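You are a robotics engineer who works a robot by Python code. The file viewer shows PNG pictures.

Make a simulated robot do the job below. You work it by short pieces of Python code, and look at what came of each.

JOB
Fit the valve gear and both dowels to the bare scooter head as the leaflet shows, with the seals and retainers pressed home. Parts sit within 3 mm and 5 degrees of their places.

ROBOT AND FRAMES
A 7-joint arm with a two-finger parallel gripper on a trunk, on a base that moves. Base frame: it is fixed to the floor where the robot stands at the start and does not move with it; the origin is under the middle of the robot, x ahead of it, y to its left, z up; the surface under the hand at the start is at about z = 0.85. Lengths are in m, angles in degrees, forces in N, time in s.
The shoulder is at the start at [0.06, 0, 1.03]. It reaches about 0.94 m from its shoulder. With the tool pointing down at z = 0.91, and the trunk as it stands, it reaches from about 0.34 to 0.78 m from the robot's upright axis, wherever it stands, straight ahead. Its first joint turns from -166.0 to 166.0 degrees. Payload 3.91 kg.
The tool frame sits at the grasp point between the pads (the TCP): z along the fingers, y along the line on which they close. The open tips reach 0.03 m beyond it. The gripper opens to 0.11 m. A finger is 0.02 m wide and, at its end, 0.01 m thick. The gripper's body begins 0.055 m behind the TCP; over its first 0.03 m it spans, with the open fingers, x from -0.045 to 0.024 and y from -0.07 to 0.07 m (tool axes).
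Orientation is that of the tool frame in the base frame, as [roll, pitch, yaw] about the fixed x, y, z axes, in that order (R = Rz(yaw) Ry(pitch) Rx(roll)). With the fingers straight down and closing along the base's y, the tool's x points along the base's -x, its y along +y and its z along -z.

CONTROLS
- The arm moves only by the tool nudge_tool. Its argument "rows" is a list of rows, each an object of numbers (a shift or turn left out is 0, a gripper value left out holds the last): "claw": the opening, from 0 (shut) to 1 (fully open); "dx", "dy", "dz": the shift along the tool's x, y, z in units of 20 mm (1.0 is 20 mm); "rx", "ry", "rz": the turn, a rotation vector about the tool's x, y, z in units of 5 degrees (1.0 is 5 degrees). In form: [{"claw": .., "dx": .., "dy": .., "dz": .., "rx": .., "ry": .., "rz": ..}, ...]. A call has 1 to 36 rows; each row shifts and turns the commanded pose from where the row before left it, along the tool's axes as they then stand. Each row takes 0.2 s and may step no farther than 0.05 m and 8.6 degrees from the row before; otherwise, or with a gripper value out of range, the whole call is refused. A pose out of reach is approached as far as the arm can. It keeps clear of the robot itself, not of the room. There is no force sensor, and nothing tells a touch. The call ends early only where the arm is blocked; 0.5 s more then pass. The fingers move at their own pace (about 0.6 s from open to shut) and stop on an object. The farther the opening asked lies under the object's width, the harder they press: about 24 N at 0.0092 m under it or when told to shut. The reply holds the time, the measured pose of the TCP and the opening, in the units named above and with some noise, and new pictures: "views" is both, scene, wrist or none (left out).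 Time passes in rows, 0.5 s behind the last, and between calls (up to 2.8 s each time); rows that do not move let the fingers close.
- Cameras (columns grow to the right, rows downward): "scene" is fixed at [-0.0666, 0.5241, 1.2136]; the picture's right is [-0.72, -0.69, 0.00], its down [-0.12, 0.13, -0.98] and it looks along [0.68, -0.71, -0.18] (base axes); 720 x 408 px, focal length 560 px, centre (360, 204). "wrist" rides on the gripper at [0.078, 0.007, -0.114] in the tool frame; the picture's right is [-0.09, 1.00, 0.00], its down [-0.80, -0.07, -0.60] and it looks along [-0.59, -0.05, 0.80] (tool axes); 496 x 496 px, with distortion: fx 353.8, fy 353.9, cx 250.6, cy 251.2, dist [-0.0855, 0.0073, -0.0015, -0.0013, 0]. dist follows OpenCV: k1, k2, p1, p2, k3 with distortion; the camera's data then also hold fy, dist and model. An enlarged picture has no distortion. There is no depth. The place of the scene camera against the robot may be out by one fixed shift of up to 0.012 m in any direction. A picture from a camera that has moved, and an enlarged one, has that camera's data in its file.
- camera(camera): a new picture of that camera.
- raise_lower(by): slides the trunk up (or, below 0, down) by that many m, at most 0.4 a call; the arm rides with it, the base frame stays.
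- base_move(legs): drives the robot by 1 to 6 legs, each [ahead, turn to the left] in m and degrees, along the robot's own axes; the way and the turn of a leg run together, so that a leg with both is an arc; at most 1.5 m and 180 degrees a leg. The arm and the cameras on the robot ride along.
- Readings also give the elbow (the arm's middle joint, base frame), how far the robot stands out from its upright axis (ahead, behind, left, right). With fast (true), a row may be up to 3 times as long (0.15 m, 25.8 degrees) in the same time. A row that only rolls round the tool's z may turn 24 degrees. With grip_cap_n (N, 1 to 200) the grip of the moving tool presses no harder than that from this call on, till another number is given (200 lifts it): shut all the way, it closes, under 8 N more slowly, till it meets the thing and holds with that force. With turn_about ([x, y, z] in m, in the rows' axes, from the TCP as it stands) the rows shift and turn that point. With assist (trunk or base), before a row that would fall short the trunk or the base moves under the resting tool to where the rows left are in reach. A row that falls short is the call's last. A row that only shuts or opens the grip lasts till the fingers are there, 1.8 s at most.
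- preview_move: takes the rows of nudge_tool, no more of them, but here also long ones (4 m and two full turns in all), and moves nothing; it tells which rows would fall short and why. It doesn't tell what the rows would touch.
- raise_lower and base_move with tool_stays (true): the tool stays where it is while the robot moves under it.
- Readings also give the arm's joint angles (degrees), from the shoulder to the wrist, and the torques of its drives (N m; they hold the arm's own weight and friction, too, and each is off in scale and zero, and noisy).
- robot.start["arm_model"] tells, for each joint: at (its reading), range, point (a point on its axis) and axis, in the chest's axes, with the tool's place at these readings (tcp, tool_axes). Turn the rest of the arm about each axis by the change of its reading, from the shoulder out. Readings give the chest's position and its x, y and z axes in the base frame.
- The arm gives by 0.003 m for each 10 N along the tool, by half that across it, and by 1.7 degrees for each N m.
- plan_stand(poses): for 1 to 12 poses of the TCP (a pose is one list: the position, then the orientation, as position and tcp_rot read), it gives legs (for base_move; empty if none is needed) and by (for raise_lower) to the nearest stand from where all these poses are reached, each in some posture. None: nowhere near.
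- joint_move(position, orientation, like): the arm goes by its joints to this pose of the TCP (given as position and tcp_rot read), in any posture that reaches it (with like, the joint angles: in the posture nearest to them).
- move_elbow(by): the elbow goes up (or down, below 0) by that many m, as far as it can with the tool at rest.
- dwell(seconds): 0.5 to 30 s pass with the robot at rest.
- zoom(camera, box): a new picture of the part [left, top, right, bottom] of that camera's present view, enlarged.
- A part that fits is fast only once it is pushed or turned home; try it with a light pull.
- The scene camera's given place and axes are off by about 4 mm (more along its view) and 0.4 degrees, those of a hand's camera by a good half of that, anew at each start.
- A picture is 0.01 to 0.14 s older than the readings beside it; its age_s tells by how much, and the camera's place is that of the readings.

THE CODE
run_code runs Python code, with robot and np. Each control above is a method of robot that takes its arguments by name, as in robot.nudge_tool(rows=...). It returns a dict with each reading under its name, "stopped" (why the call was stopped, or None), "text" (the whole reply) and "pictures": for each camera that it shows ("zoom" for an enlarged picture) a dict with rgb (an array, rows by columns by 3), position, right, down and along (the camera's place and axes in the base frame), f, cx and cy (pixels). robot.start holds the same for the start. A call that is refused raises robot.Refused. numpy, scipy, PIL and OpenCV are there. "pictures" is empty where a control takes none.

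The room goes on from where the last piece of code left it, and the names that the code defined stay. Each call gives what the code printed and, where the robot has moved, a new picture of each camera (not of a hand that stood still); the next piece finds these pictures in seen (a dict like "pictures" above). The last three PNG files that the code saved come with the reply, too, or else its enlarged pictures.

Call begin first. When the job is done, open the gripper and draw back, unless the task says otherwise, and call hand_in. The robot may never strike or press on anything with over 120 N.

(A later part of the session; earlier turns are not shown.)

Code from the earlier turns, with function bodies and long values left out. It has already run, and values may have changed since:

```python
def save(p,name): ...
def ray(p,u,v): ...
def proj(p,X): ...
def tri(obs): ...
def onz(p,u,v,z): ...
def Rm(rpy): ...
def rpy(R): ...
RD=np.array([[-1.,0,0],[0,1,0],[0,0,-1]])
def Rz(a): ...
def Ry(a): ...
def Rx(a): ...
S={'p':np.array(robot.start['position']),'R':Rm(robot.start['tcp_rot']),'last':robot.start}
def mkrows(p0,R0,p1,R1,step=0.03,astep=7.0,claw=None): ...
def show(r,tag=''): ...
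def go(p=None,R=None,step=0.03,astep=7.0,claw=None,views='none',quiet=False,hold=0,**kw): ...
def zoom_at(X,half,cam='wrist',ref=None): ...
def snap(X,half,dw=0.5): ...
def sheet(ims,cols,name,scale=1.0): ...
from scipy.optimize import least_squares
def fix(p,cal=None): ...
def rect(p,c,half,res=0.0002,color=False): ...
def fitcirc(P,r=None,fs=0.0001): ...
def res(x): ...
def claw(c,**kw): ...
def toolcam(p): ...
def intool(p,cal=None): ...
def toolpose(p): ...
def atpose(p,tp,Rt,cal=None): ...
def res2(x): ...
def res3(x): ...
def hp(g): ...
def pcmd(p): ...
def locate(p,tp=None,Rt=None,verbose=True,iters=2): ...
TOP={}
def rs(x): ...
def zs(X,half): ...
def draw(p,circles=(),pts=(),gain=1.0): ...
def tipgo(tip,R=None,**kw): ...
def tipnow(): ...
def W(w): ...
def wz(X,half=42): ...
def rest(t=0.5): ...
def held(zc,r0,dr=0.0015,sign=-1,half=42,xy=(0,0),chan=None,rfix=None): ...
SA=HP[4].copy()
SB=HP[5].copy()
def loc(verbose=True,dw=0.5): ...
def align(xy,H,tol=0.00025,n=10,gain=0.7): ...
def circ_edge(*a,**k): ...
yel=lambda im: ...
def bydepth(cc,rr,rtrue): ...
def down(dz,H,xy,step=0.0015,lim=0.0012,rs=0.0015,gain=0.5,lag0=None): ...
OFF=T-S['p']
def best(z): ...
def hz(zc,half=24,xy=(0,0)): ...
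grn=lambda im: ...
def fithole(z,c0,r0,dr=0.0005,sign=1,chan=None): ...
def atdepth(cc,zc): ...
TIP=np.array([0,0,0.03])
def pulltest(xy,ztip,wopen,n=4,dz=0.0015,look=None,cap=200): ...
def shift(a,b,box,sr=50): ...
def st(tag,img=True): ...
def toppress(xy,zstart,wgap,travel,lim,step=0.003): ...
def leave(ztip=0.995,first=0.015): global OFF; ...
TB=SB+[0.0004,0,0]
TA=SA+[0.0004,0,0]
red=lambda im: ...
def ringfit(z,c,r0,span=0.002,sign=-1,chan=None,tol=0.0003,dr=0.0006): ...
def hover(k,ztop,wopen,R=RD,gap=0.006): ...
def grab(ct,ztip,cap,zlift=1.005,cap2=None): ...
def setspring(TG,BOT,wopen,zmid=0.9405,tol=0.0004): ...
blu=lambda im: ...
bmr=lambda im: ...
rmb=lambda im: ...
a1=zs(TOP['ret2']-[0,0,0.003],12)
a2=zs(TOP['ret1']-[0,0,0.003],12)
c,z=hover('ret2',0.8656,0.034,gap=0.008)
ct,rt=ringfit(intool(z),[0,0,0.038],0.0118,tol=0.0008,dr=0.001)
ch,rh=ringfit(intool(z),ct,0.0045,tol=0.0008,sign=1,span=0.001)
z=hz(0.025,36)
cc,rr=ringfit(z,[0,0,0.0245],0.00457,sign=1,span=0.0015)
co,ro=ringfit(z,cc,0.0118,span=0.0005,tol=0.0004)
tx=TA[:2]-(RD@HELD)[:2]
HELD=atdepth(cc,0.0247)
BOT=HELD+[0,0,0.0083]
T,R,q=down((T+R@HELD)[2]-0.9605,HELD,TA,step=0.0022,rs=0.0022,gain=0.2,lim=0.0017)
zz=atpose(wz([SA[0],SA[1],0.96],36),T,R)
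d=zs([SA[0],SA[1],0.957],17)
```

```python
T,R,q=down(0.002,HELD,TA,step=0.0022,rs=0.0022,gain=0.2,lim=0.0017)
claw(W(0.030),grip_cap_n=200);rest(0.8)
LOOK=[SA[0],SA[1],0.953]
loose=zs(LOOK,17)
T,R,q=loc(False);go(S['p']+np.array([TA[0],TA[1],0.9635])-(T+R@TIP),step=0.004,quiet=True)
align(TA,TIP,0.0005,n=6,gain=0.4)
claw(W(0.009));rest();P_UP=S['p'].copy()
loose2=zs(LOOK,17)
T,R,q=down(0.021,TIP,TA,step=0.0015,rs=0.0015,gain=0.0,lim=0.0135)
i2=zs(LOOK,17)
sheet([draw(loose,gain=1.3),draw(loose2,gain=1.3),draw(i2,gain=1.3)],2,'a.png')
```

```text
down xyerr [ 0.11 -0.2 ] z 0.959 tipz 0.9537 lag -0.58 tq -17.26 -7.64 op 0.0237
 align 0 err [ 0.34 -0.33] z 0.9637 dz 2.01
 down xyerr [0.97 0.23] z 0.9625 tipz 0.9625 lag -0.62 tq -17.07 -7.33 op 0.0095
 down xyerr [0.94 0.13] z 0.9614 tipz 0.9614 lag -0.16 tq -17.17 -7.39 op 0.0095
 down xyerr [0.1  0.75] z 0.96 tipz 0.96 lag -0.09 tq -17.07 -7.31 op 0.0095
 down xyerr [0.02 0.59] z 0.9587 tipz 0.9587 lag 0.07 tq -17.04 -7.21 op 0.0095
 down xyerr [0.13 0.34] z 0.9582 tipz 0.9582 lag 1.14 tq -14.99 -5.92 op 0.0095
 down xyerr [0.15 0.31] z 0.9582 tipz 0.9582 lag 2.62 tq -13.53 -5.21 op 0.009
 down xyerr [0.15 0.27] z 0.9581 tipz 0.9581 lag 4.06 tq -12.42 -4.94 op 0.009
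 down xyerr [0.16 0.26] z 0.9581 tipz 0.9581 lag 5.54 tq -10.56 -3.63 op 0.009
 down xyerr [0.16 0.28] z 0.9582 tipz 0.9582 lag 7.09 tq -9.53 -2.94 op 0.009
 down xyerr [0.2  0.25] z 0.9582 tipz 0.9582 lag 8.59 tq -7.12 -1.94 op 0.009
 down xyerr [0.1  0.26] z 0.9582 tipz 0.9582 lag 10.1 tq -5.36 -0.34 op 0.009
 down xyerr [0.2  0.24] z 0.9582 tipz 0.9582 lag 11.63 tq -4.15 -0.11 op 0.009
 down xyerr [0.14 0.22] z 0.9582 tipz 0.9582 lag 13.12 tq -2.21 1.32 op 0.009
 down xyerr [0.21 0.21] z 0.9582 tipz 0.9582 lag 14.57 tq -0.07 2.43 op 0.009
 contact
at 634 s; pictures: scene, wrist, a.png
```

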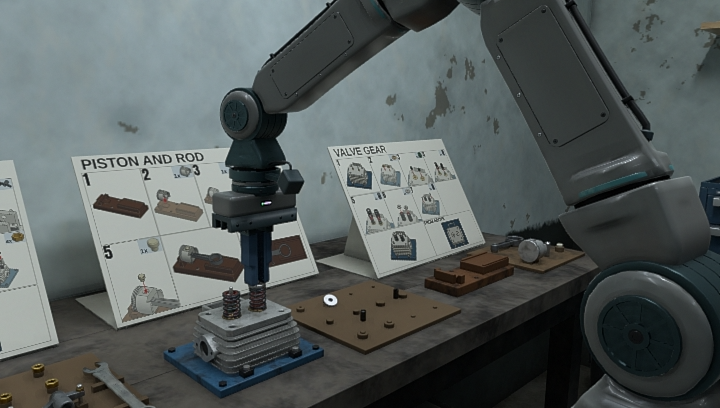

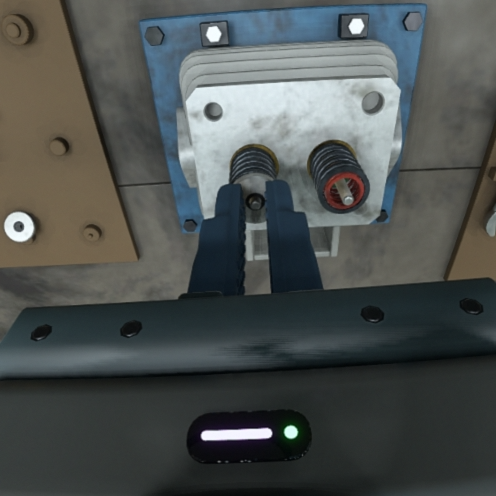

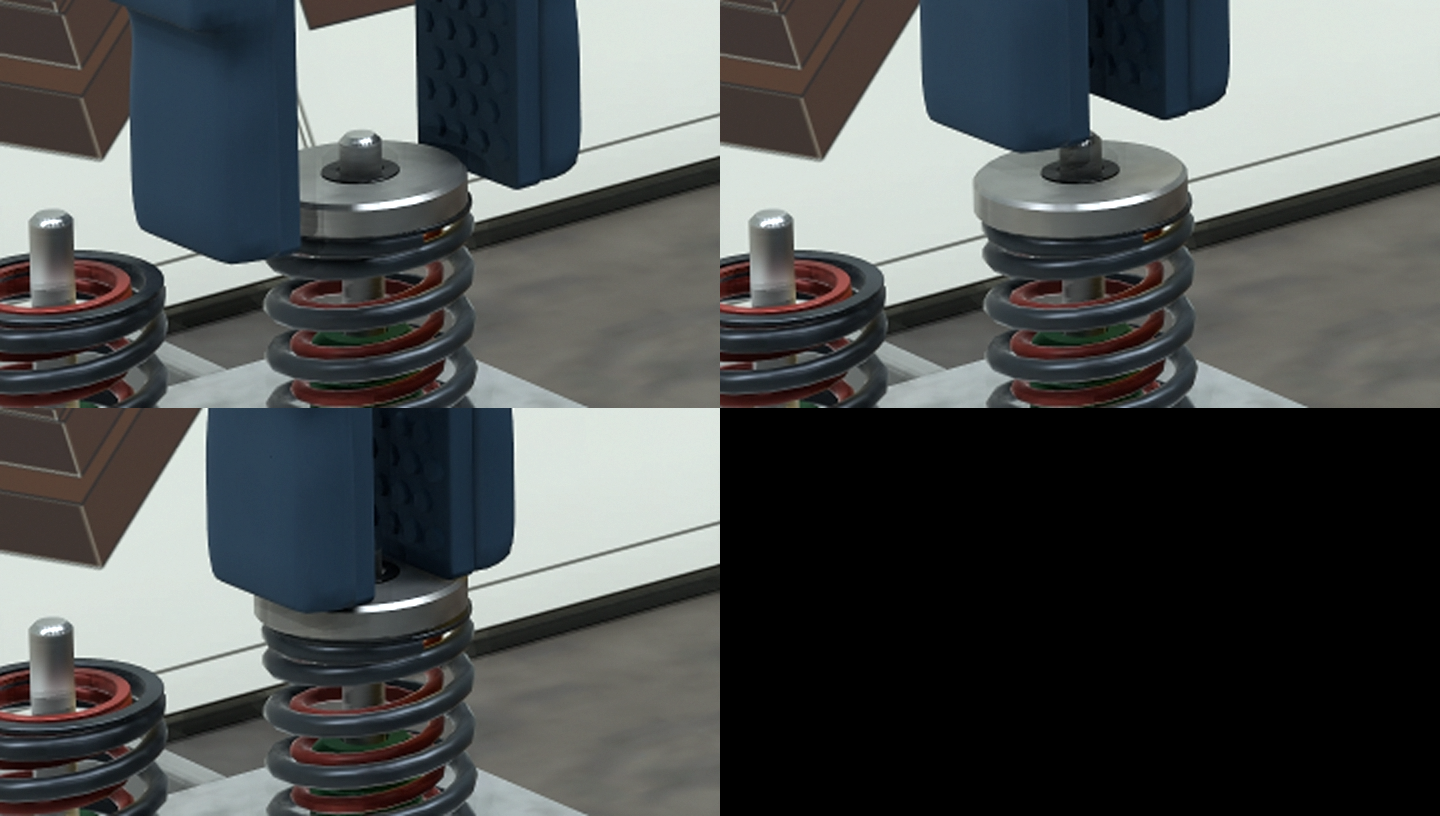

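```python
go(P_UP,step=0.003,quiet=True);claw(W(0.030));rest()
a=zs(LOOK,17);BOX=(385,150,462,235)
print('loose vs pressed',shift(a,loose2,BOX))
BOX=(330,150,415,235)
def st(tag):
    T,R,q=loc(False);i=zs(LOOK,17)
    print(tag,'tip',(T+R@TIP).round(4),'true-cmd',((T-S['p'])*1000).round(2),'tq',S['last']['joint torques'][:4],'op',S['last']['opening'],shift(a,i,BOX))
    return T,R,i
def lightpull(TG,ztip,wopen):
    T,R,q=loc(False);go(S['p']+np.array([TG[0],TG[1],ztip])-(T+R@TIP),step=0.003,quiet=True)
    align(TG,TIP,0.0004,n=6,gain=0.4);T,R,i=st('around')
    if abs((T+R@TIP)[2]-ztip)>0.0006: go(S['p']+[0,0,ztip-(T+R@TIP)[2]],quiet=True);st('around')
    claw(0.0,grip_cap_n=5);rest(1.0);st('grip5')
    for i in range(2):
        go(S['p']+[0,0,0.0007],quiet=True);T,R,ip=st('pull')
    go(S['p']-[0,0,0.0014],quiet=True);rest()
    claw(W(wopen),grip_cap_n=200);T,R,i=st('open');return ip,i
ip,i=lightpull(TA,0.9545,0.030)
sheet([draw(a,gain=1.3),draw(ip,gain=1.3)],2,'a.png')
```

```text
loose vs pressed (6.0, 1, 0.93)
 align 0 err [-0.08  0.51] z 0.954 dz 1.88
 align 1 err [-0.09  0.52] z 0.9539 dz 1.86
 align 2 err [-0.18  0.41] z 0.9549 dz 2.85
 align 3 err [ 0.44 -0.39] z 0.9548 dz 2.7
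 align 4 err [ 0.43 -0.39] z 0.9547 dz 2.65
 align 5 err [-0.3   0.22] z 0.9547 dz 2.6
around tip [0.5643 0.0658 0.9547] true-cmd [-0.47  0.18  2.61] tq [-0.11, -17.14, 1.21, -7.05] op 0.0302 (0.01, 0, 1.0)
grip5 tip [0.5644 0.0661 0.9546] true-cmd [-0.38  0.4   2.53] tq [-0.14, -17.09, 1.19, -7.32] op 0.0243 (0.06, 0, 0.97)
pull tip [0.5644 0.066  0.9546] true-cmd [-0.35  0.38  1.78] tq [0.46, -18.49, 0.85, -7.1] op 0.0243 (0.09, 0, 0.96)
pull tip [0.5644 0.066  0.9546] true-cmd [-0.38  0.38  1.12] tq [0.39, -18.04, 0.8, -7.47] op 0.0243 (0.08, 0, 0.96)
open tip [0.5636 0.0651 0.9544] true-cmd [-1.14 -0.49  2.29] tq [-0.21, -17.15, 1.42, -7.22] op 0.0301 (-0.0, 0, 1.0)
at 650 s; pictures: scene, wrist, a.png
```

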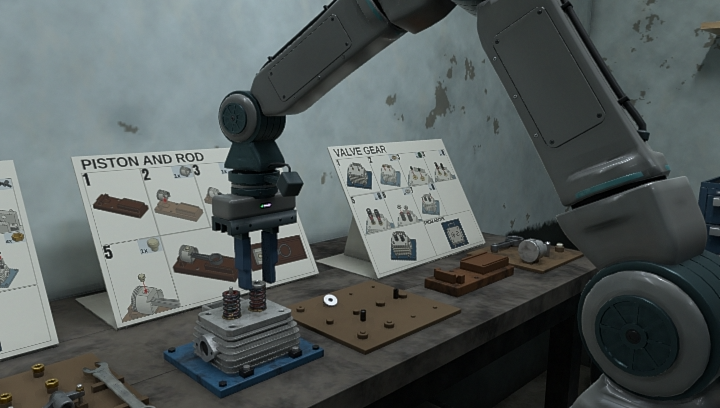

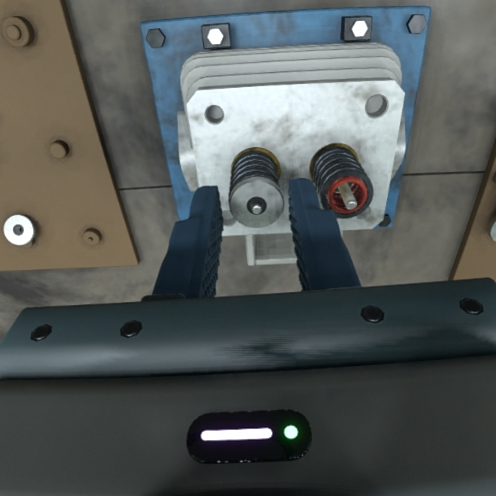

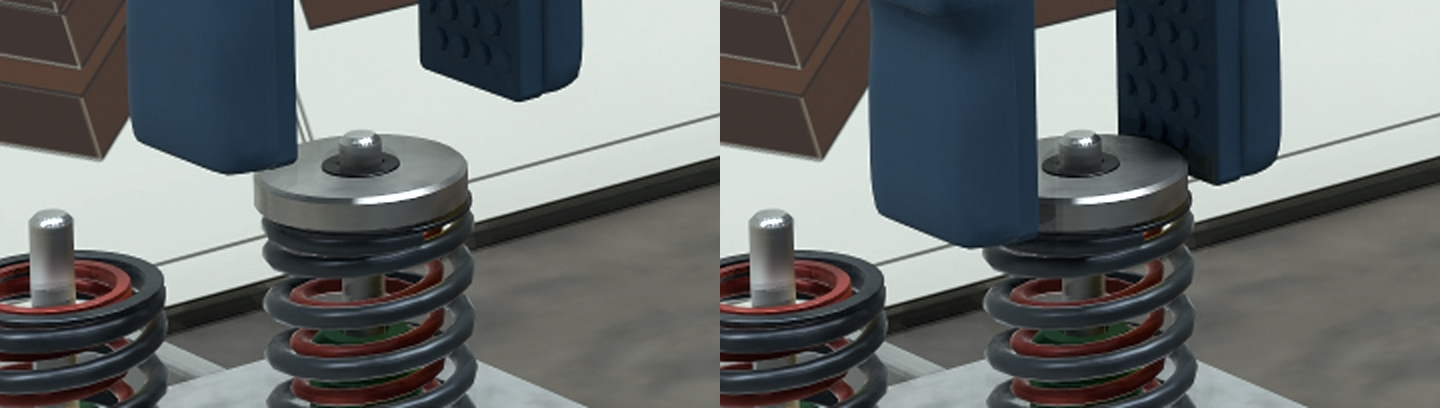

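```python
leave(1.0,0.012)
c=TOP['ret1'].copy()
tipgo([c[0],c[1],1.0],RD,claw=W(0.036),step=0.025,quiet=True)
RV=[]
for P,Rr in [([c[0]+0.02,c[1],0.91],RD),([c[0]-0.01,c[1],0.905],RD),([c[0]-0.01,c[1],0.905],Rz(40)@RD),([c[0]-0.01,c[1],0.905],Rz(-40)@RD)]:
    tipgo(P,Rr,step=0.015,quiet=True);rest();RV.append(wz(c,36))
tipgo([c[0]-0.01,c[1],0.92],RD,step=0.015,quiet=True);rest()
RV.append(zs(c,12))
def basis(n):
    n=np.array(n,float);n/=np.linalg.norm(n);a=np.cross([0,1,0],n);a/=np.linalg.norm(a);return np.stack([a,np.cross(n,a),n],1)
def inframe(p,c,B):
    q=dict(p);q['position']=B.T@(p['position']-c)
    for k in('right','down','along'): q[k]=B.T@p[k]
    return q
def edgepts(p,c,n,r0,dr,sign):
    q=inframe(p,c,basis(n));P=circ_edge(q,[0,0,0.],r0,dr,sign=sign);return proj(q,P)
def fitdisc(vs,c,n,rings,drs=(0.002,0.0008,0.0004),free_shift=True):
    x=np.r_[c,n[0]/n[2],n[1]/n[2],np.zeros(2*len(vs))]
    for dr in drs:
        E=[]
        for k,p in enumerate(vs):
            cc_=x[:3]+x[5+2*k]*p['right']+x[6+2*k]*p['down']
            for r0,sg in rings: E.append((k,r0,edgepts(p,cc_,[x[3],x[4],1],r0,dr,sg)))
        def f(x):
            n=np.array([x[3],x[4],1]);n/=np.linalg.norm(n);out=[]
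            for k,r0,uv in E:
                p=vs[k];cc_=x[:3]+x[5+2*k]*p['right']+x[6+2*k]*p['down']
                d=np.outer((uv[:,0]-p['cx'])/p['f'],p['right'])+np.outer((uv[:,1]-p['cy'])/p['f'],p['down'])+p['along']
                t=((cc_-p['position'])@n)/(d@n);X=p['position']+d*t[:,None]
                out.append((np.linalg.norm(X-cc_,axis=1)-r0)/0.00008)
            return np.r_[np.concatenate(out),x[5:]/(0.0005 if free_shift else 1e-6)]
        so=least_squares(f,x,loss='cauchy',x_scale=np.r_[[1e-3]*3,0.02,0.02,[1e-3]*(2*len(vs))]);x=so.x
    n=np.array([x[3],x[4],1]);n/=np.linalg.norm(n)
    print('c',x[:3],'n',n,'tilt',np.degrees(np.arccos(abs(n[2]))).round(2),'az',np.degrees(np.arctan2(n[1],n[0])).round(1),'med',np.median(np.abs(so.fun)).round(2),'shifts',(x[5:]*1000).round(2))
    return x[:3],n
RC,RN=fitdisc(RV,c,np.array([-0.55,0.0,0.83]),[(0.0118,-1),(0.00457,1)])
sheet([draw(v,[(RC,0.0118,RN),(RC,0.00457,RN)]) for v in RV],3,'a.png',0.7)
```

```text
loc n 37 med 0.025 true [0.564  0.065  1.0307] true-cmd [-0.8  -0.6   1.58] rot [-0.    0.06  0.21]
c [ 0.6181 -0.1312  0.8677] n [-0.5087  0.1525  0.8473] tilt 32.08 az 163.3 med 0.24 shifts [ 1.71  0.53  0.91  0.65  0.36  0.14  1.    0.   -1.24  0.5 ]
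at 667 s; pictures: scene, wrist, a.png
```

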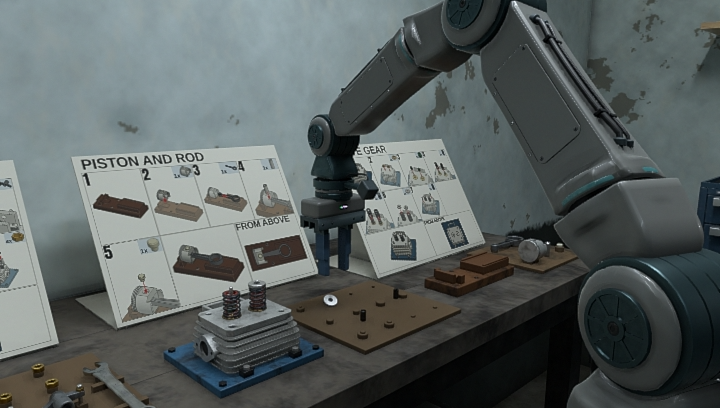

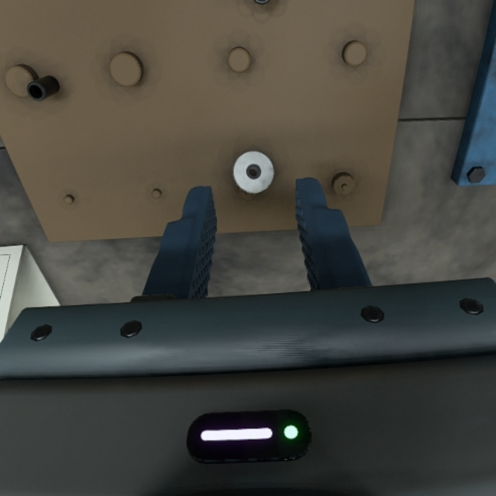

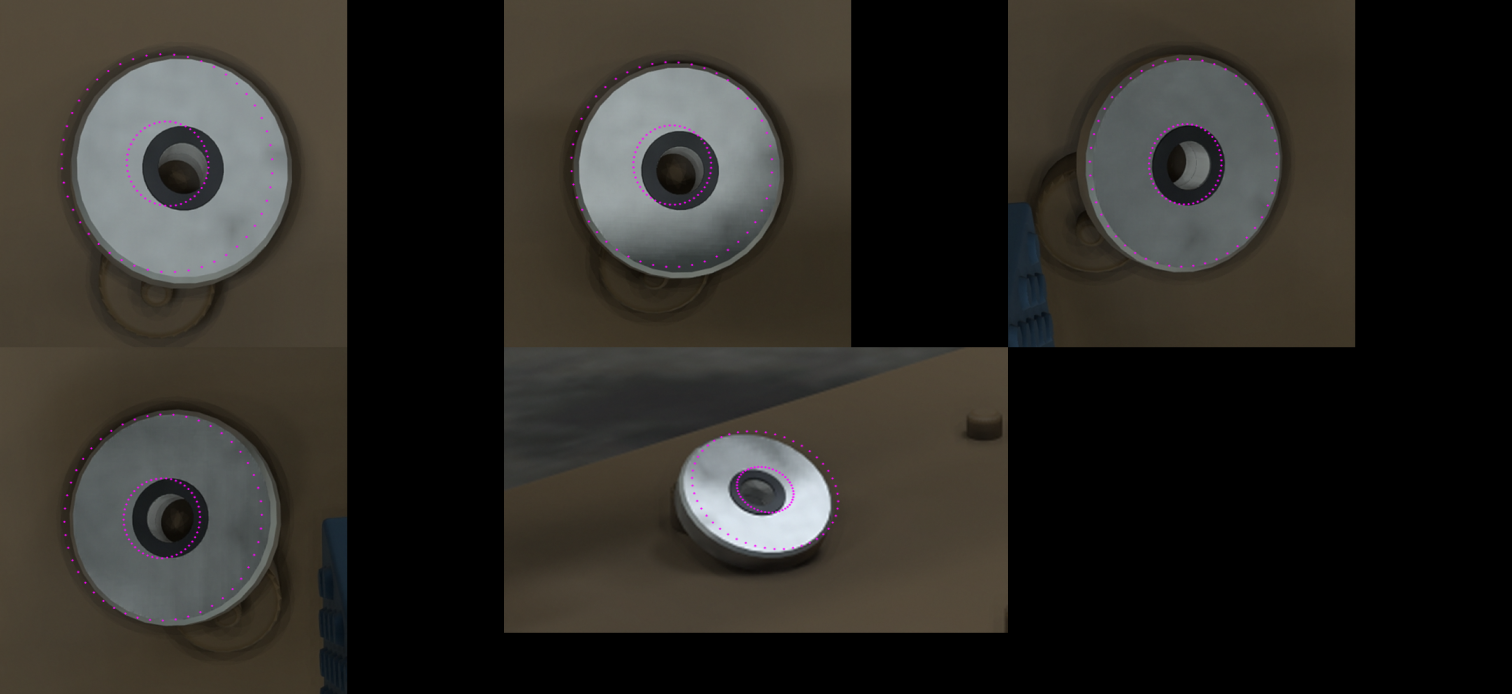

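```python
RC=np.array([0.6193,-0.1305,0.8672])
RT=Rz(-16.7)@Ry(-32.1)@RD
tip1=RC-0.030*RT[:,2]-0.003*RT[:,0]
print(robot.preview_move(rows=mkrows(S['p'],S['R'],RC-0.025*RT[:,2]-OFF,RT))['text'])
tipgo(tip1,RT,step=0.01,astep=5)
tipgo(RC-0.007*RT[:,2]-0.003*RT[:,0],step=0.005);rest()
z=intool(wz(RC,40))
ch,rh=ringfit(z,[0.003,0,0.037],0.00457,tol=0.0004,sign=1,span=0.002)
c_,n_=fitdisc([z],ch,np.array([0,0,1.]),[(0.0118,-1),(0.00457,1)],drs=(0.0006,0.0004),free_shift=False)
sheet([draw(z,[(c_,0.0118,n_),(ch,rh)],[],1.2),draw(zs(RC,20),pts=[tipnow()],gain=1.5)],2,'a.png')
```

```text
every row is in reach
 t 669.4 pos [0.5916, -0.1202, 0.9202] rot [180.0, 32.2, 163.5] open 0.0363 err_mm [-0.4  1.3  1.9] stopped None
 t 670.9 pos [0.6039, -0.1241, 0.9026] rot [-179.9, 32.2, 163.6] open 0.0363 err_mm [0.2 0.9 3.7] stopped None
ring [ 4.93 -1.79 37.  ] 4.58 48
c [ 0.005  -0.0018  0.0369] n [ 0.0058 -0.0022  1.    ] tilt 0.36 az -20.8 med 0.22 shifts [-0. -0.]
at 671 s; pictures: scene, wrist, a.png
```

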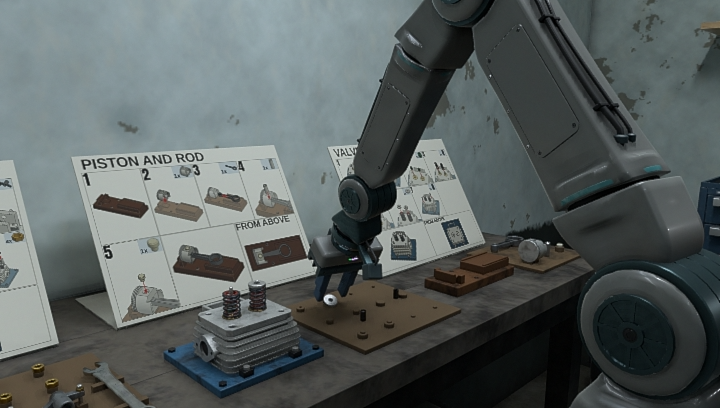

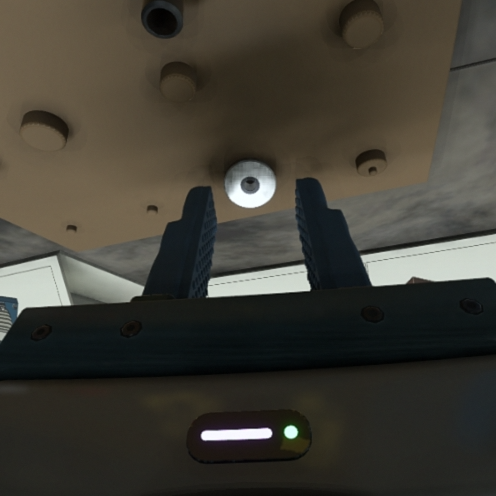

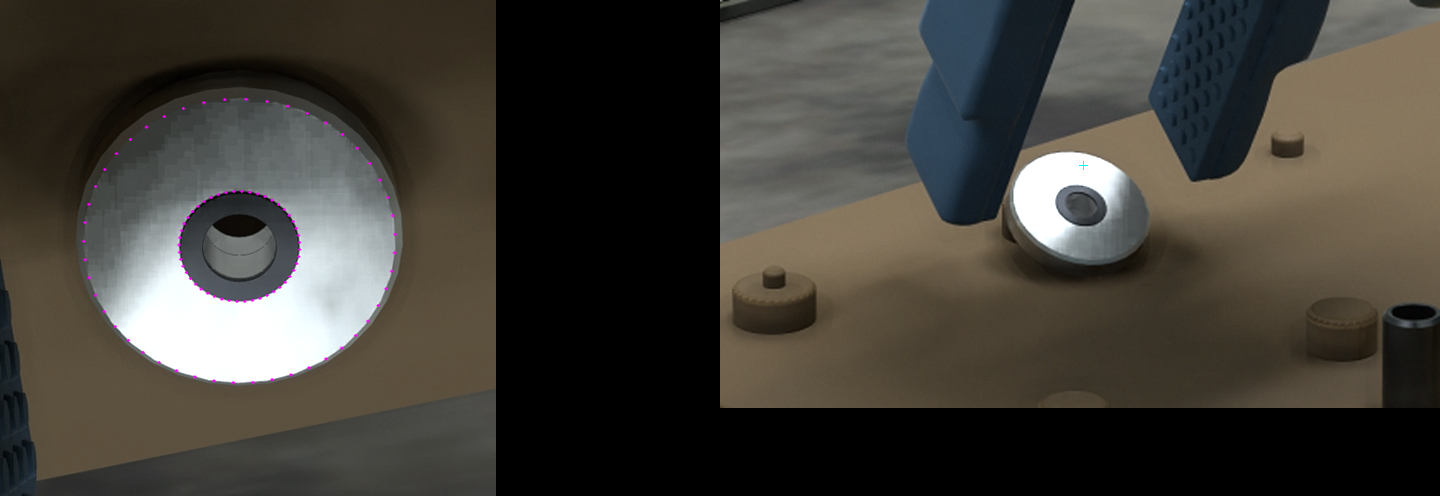

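```python
go(S['p']+RT@np.array([0.0016,-0.0017,0.004]),step=0.003)
go(S['p']+RT@np.array([0,0,0.009]),step=0.003);rest()
z=intool(wz(RC,40))
ch,rh=ringfit(z,[0.003,0,0.025],0.0046,tol=0.0004,sign=1,span=0.002)
c_,n_=fitdisc([z],ch,np.array([0,0,1.]),[(0.0119,-1),(0.00461,1)],drs=(0.0006,0.0004),free_shift=False)
sheet([draw(z,[(c_,0.0119,n_),(ch,rh)],[],1.2),draw(zs(RC,17),pts=[tipnow()],gain=1.5)],2,'a.png')
```

```text
t 672.2 pos [0.6034, -0.126, 0.8979] rot [-179.9, 32.2, 163.6] open 0.0363 err_mm [-0.6  0.8  3.3] stopped None
 t 673.1 pos [0.609, -0.1279, 0.8905] rot [-179.9, 32.2, 163.6] open 0.0363 err_mm [0.5 0.3 3.5] stopped None
ring [ 2.77  0.64 25.  ] 4.61 48
c [0.0027 0.0006 0.0252] n [ 0.0055 -0.0024  1.    ] tilt 0.34 az -23.5 med 0.25 shifts [ 0. -0.]
at 674 s; pictures: scene, wrist, a.png
```

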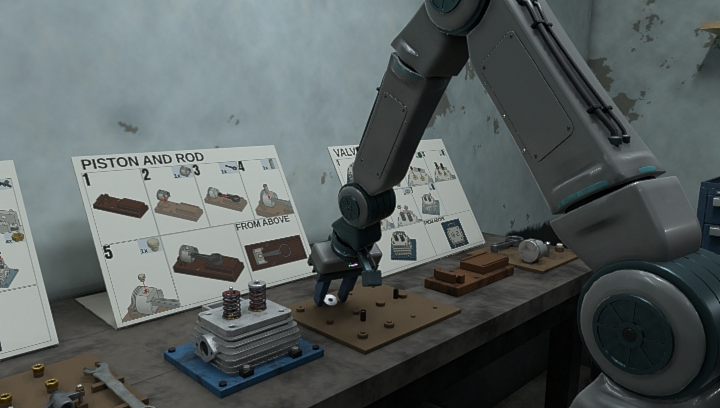

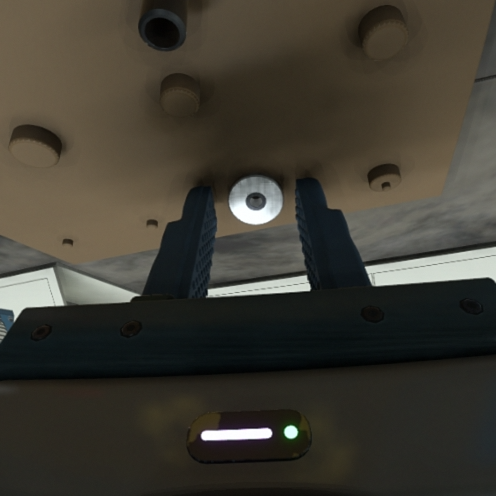

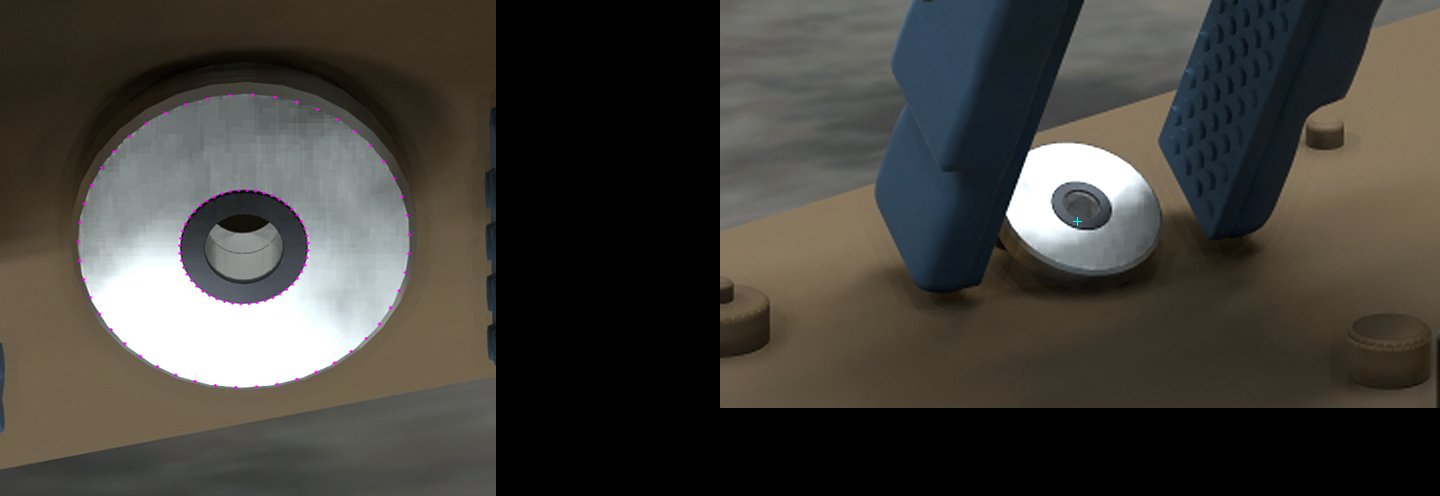

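```python
go(S['p']+RT@np.array([0,0.0004,0.0003]),quiet=True);rest()
claw(0.0,grip_cap_n=10);show(rest(0.8));claw(0.0,grip_cap_n=200);show(rest())
go(S['p']-0.012*RT[:,2],step=0.003,quiet=True)
t=tipnow();tipgo([t[0],t[1],0.93],step=0.01,quiet=True)
tipgo([t[0]-0.02,t[1],0.995],RD,step=0.012,astep=5);rest()
z=hz(0.025,36,xy=(0.0027,0))
ch,rh=ringfit(z,[0.0027,0,0.025],0.0046,tol=0.0004,sign=1,span=0.002)
c_,n_=fitdisc([z],ch,np.array([0,0,1.]),[(0.0119,-1),(0.00461,1)],drs=(0.0006,0.0004),free_shift=False)
sheet([draw(z,[(c_,0.0119,n_),(ch,rh)],[],1.2),draw(zs(tipnow(),17),gain=1.5)],2,'a.png')
```

```text
t 676.7 pos [0.6083, -0.127, 0.8902] rot [-179.9, 32.1, 163.5] open 0.024 err_mm [-0.5  0.9  3.5] stopped None
 t 677.7 pos [0.6084, -0.1269, 0.89] rot [-179.9, 32.1, 163.5] open 0.0239 err_mm [-0.4  1.   3.3] stopped None
 t 682.5 pos [0.5968, -0.1301, 1.0273] rot [180.0, 0.3, 180.0] open 0.0239 err_mm [-1.2  0.5  3.6] stopped None
ring [ 1.8  -0.03 25.  ] 4.62 48
c [0.0023 0.     0.0242] n [ 0.003  -0.0141  0.9999] tilt 0.83 az -78.1 med 0.17 shifts [-0.  0.]
at 683 s; pictures: scene, wrist, a.png
```

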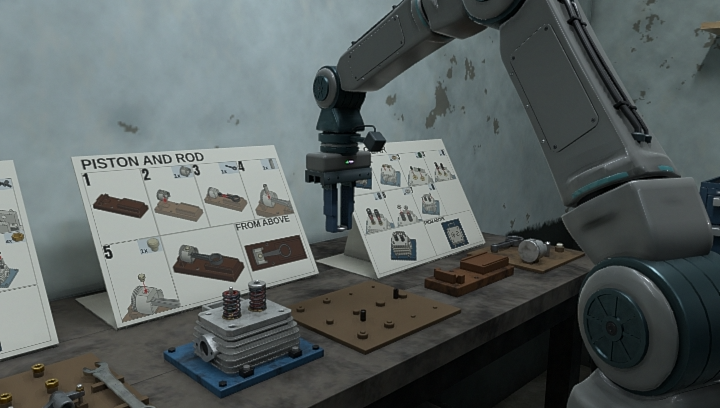

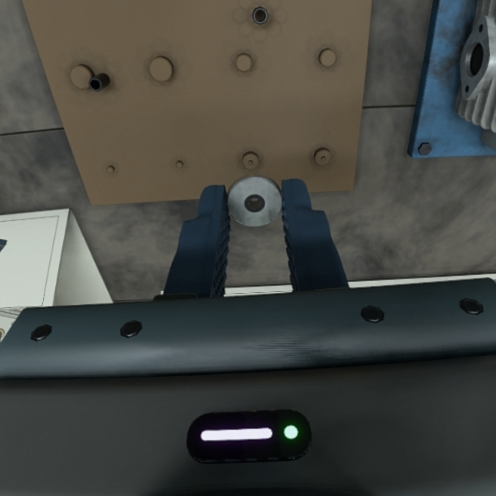

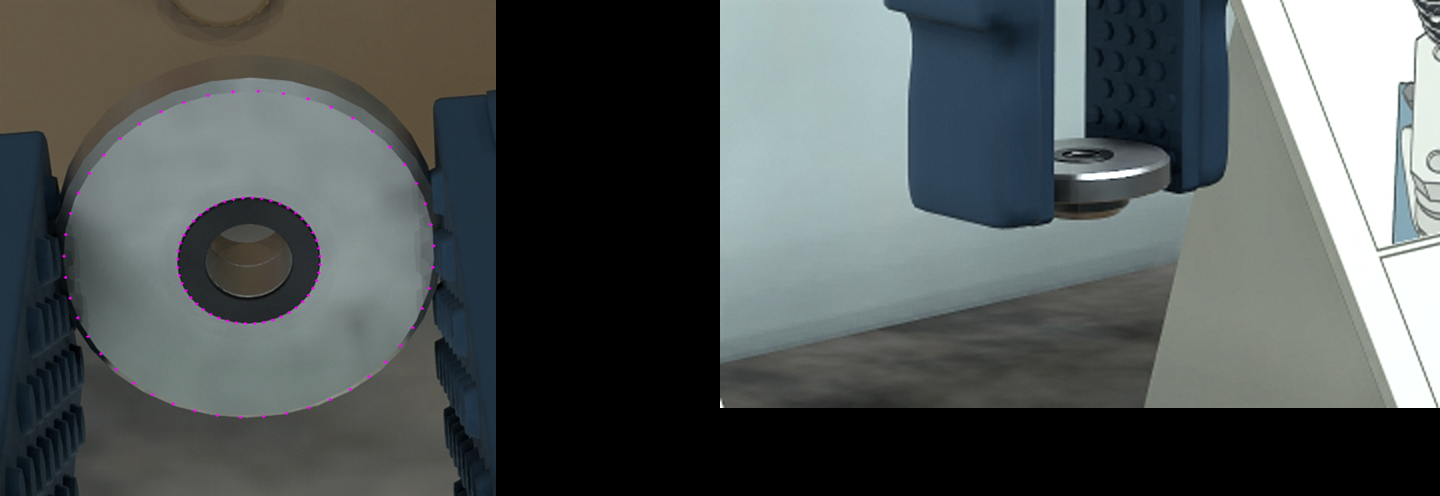

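```python
cc=c_.copy();HELD=atdepth(cc,0.0245);BOT=HELD+0.0083*n_
tx=TB[:2]-(RD@HELD)[:2]
tipgo([tx[0],tx[1],0.995],step=0.025)
tipgo([tx[0],tx[1],0.968],step=0.005)
T,R,q=align(TB,BOT,0.0004,n=8,gain=0.42)
d=zs([SB[0],SB[1],0.965],17)
sheet([draw(d,[(T+R@HELD,0.0119),(T+R@HELD,0.0046),(T+R@BOT,0.006),(TB,0.0025)],gain=1.3)],1,'a.png',2)
```

```text
t 685.5 pos [0.5667, 0.1103, 1.0235] rot [180.0, 0.2, 180.0] open 0.0239 err_mm [-1.1  1.7 -0.2] stopped None
 t 687.1 pos [0.5675, 0.109, 0.9978] rot [180.0, 0.2, 180.0] open 0.0239 err_mm [-0.3  0.4  1.1] stopped None
 align 0 err [-0.98 -1.1 ] z 0.9663 dz 2.42
 align 1 err [-0.83  0.36] z 0.9659 dz 2.02
 align 2 err [-0.21 -0.47] z 0.9658 dz 1.88
 align 3 err [-0.21 -0.49] z 0.9658 dz 1.88
 align 4 err [0.41 0.14] z 0.9666 dz 2.64
 align 5 err [0.4  0.14] z 0.9665 dz 2.61
 align 6 err [0.4  0.13] z 0.9666 dz 2.65
 align 7 err [-0.37 -0.69] z 0.9664 dz 2.52
at 694 s; pictures: scene, wrist, a.png
```

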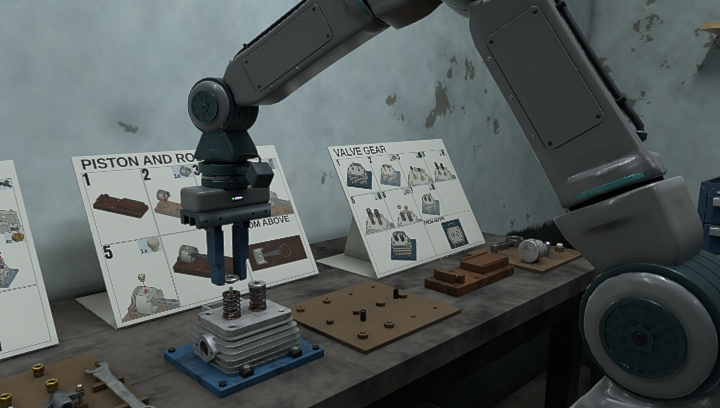

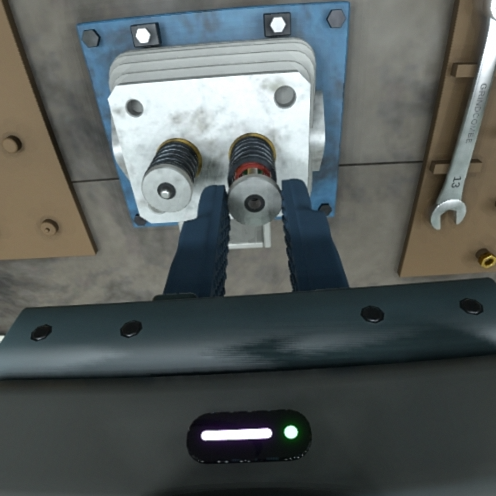

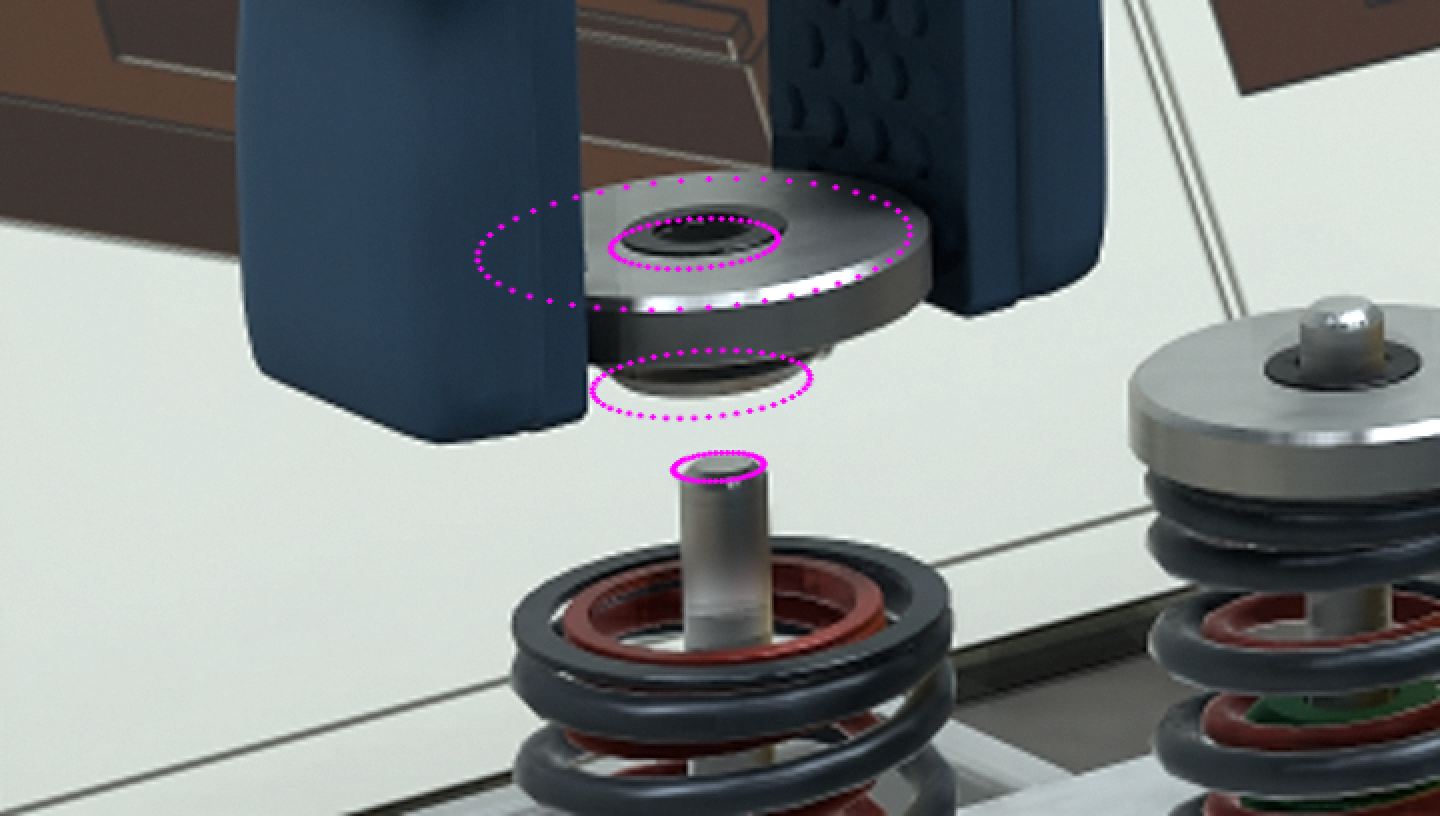

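```python
HELD=atdepth(cc,0.024);BOT=HELD+0.008*n_
T,R,q=down(0.0035,BOT,TB,step=0.002,rs=0.002,gain=0.3)
T,R,q=align(TB,BOT,0.00038,n=14,gain=0.33)
T,R,q=down((T+R@HELD)[2]-0.9605,HELD,TB,step=0.0022,rs=0.0022,gain=0.2,lim=0.0019)
zz=atpose(wz([SB[0],SB[1],0.96],36),T,R)
d=zs([SB[0],SB[1],0.957],17)
sheet([draw(zz,[(T+R@HELD,0.0119)],gain=1.3),draw(d,gain=1.3)],2,'a.png')
```

```text
down xyerr [-0.9  -0.13] z 0.9649 tipz 0.9669 lag -0.56 tq -17.55 -7.52 op 0.0239
 down xyerr [ 0.44 -0.28] z 0.9637 tipz 0.9657 lag -0.05 tq -17.33 -7.48 op 0.0239
 align 0 err [ 0.4  -0.28] z 0.9637 dz 2.44
 align 1 err [ 0.4 -0.3] z 0.9637 dz 2.44
 align 2 err [ 0.42 -0.3 ] z 0.9637 dz 2.48
 align 3 err [ 0.43 -0.28] z 0.9637 dz 2.48
 align 4 err [ 0.43 -0.28] z 0.9637 dz 2.5
 align 5 err [ 0.39 -0.3 ] z 0.9637 dz 2.43
 align 6 err [-0.32  0.35] z 0.9635 dz 2.28
 align 7 err [-0.34  0.33] z 0.9635 dz 2.31
 align 8 err [-0.31  0.34] z 0.9636 dz 2.34
 align 9 err [-0.3   0.33] z 0.9636 dz 2.34
 align 10 err [-0.32  0.33] z 0.9635 dz 2.29
 align 11 err [-0.32  0.33] z 0.9635 dz 2.31
 align 12 err [ 0.31 -0.51] z 0.9634 dz 2.14
 align 13 err [ 0.31 -0.51] z 0.9633 dz 2.09
 down xyerr [ 0.23 -0.72] z 0.9701 tipz 0.9641 lag 0.93 tq -17.8 -7.54 op 0.0239
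 down xyerr [-0.6  -0.26] z 0.9674 tipz 0.9614 lag 0.4 tq -17.73 -7.21 op 0.0239
 down xyerr [-0.2  -0.02] z 0.9647 tipz 0.9587 lag -0.14 tq -17.6 -7.51 op 0.0239
 down xyerr [-0.15 -0.26] z 0.9635 tipz 0.9575 lag 0.82 tq -16.94 -6.2 op 0.0239
 down xyerr [-0.05 -0.09] z 0.9603 tipz 0.9543 lag -0.24 tq -17.09 -6.02 op 0.0239
at 713 s; pictures: scene, wrist, a.png
```

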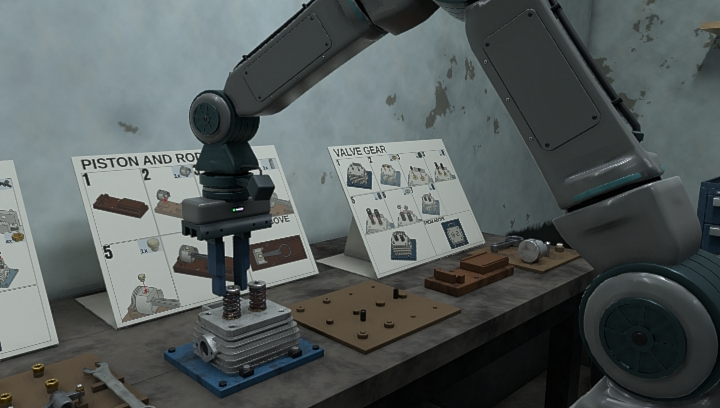

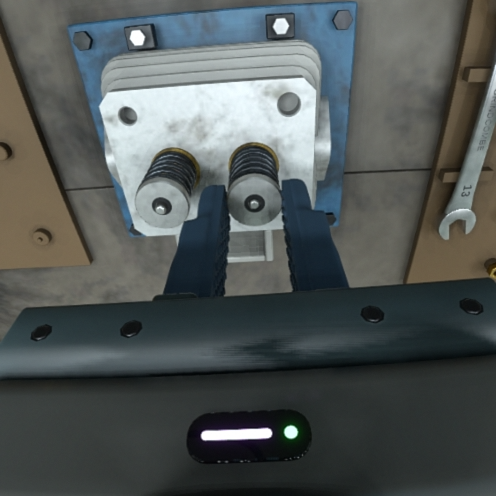

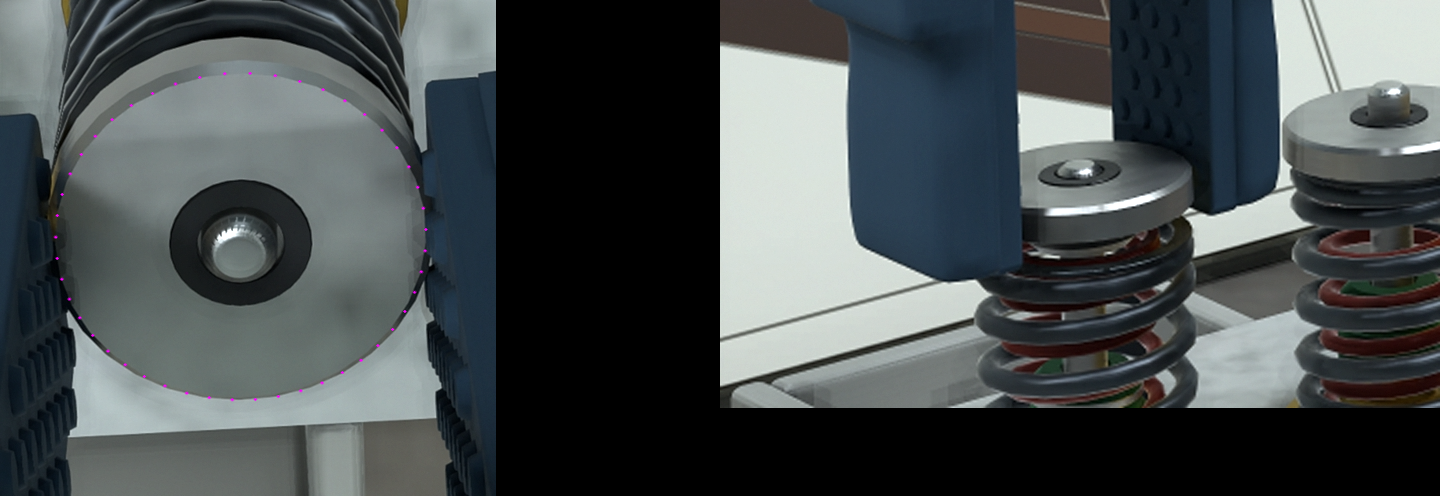

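```python
claw(W(0.029),grip_cap_n=200);rest(0.8)
LOOK=[SB[0],SB[1],0.953]
loose=zs(LOOK,17)
T,R,q=loc(False);go(S['p']+np.array([TB[0],TB[1],0.9635])-(T+R@TIP),step=0.004,quiet=True)
align(TB,TIP,0.0005,n=6,gain=0.4)
claw(W(0.009));rest();P_UP=S['p'].copy()
loose2=zs(LOOK,17)
sheet([draw(loose,gain=1.3),draw(loose2,gain=1.3)],2,'a.png')
```

```text
align 0 err [-0.36  0.52] z 0.9638 dz 2.05
 align 1 err [ 0.35 -0.29] z 0.9637 dz 1.98
at 718 s; pictures: scene, wrist, a.png
```

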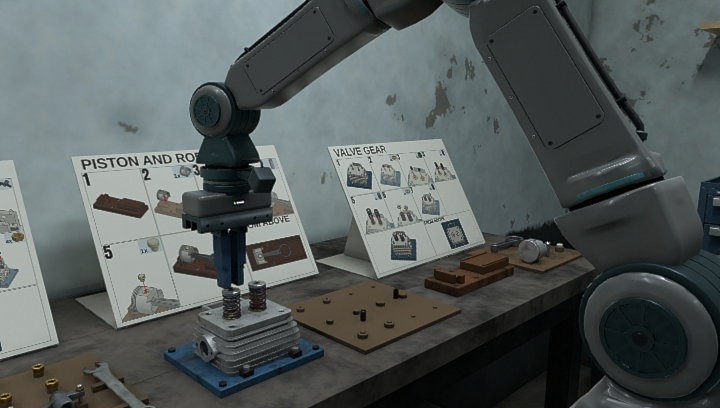

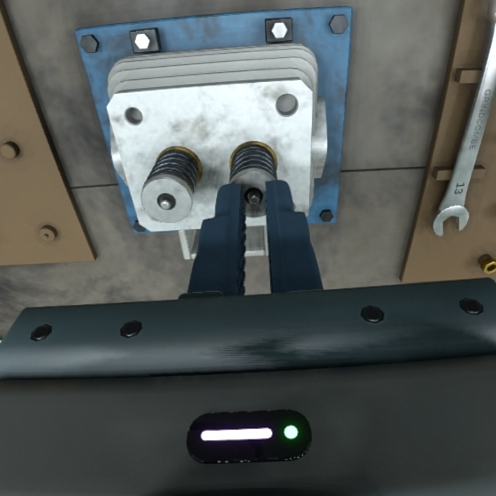

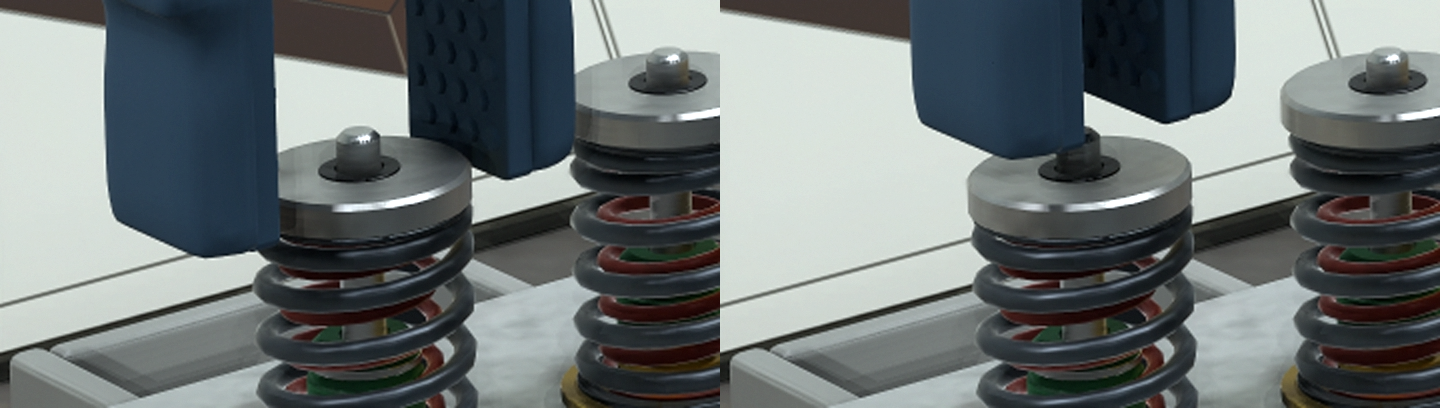

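```python
T,R,q=down(0.021,TIP,TB,step=0.0026,rs=0.0015,gain=0.0,lim=0.0125)
rest(0.5)
go(P_UP,step=0.003,quiet=True);claw(W(0.029));rest()
a=zs(LOOK,17)
print('loose vs pressed',shift(a,loose2,(385,150,462,235)))
ip,i=lightpull(TB,0.9545,0.029)
sheet([draw(a,gain=1.3),draw(ip,gain=1.3)],2,'a.png')
```

```text
down xyerr [-0.62  0.18] z 0.9622 tipz 0.9622 lag 0.89 tq -17.51 -7.46 op 0.009
 down xyerr [-0.42  0.14] z 0.9596 tipz 0.9596 lag 0.66 tq -17.71 -7.27 op 0.009
 down xyerr [-0.31 -0.2 ] z 0.958 tipz 0.958 lag 1.41 tq -16.33 -7.11 op 0.009
 down xyerr [-0.35 -0.13] z 0.9579 tipz 0.9579 lag 3.63 tq -13.98 -5.25 op 0.0089
 down xyerr [-0.38 -0.1 ] z 0.958 tipz 0.958 lag 6.03 tq -10.77 -3.69 op 0.0089
 down xyerr [-0.4  -0.11] z 0.958 tipz 0.958 lag 8.36 tq -8.96 -2.87 op 0.0089
 down xyerr [-0.45 -0.11] z 0.9578 tipz 0.9578 lag 10.58 tq -6.57 -1.94 op 0.0089
 down xyerr [-0.61 -0.12] z 0.9578 tipz 0.9578 lag 12.82 tq -3.54 1.31 op 0.0089
 contact
loose vs pressed (6.0, 1, 0.96)
 align 0 err [-0.16  0.17] z 0.9543 dz 1.16
around tip [0.5652 0.1078 0.9543] true-cmd [-0.44  0.65  1.17] tq [-0.33, -17.57, 1.61, -7.22] op 0.0291 (0.02, 0, 1.0)
grip5 tip [0.5652 0.1079 0.9542] true-cmd [-0.41  0.76  1.12] tq [-0.16, -17.35, 1.55, -7.05] op 0.0246 (0.04, 0, 0.99)
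pull tip [0.5652 0.108  0.9543] true-cmd [-0.45  0.78  0.47] tq [-0.39, -18.54, 1.64, -8.34] op 0.0246 (0.03, 0, 0.99)
pull tip [0.5654 0.108  0.9563] true-cmd [-0.21  0.8   1.78] tq [-0.09, -17.85, 1.73, -7.59] op 0.0244 (0.03, 0, 0.98)
open tip [0.5649 0.1076 0.9549] true-cmd [-0.68  0.47  1.85] tq [-0.37, -17.44, 1.56, -7.18] op 0.0294 (-0.01, 0, 0.99)
at 740 s; pictures: scene, wrist, a.png
```

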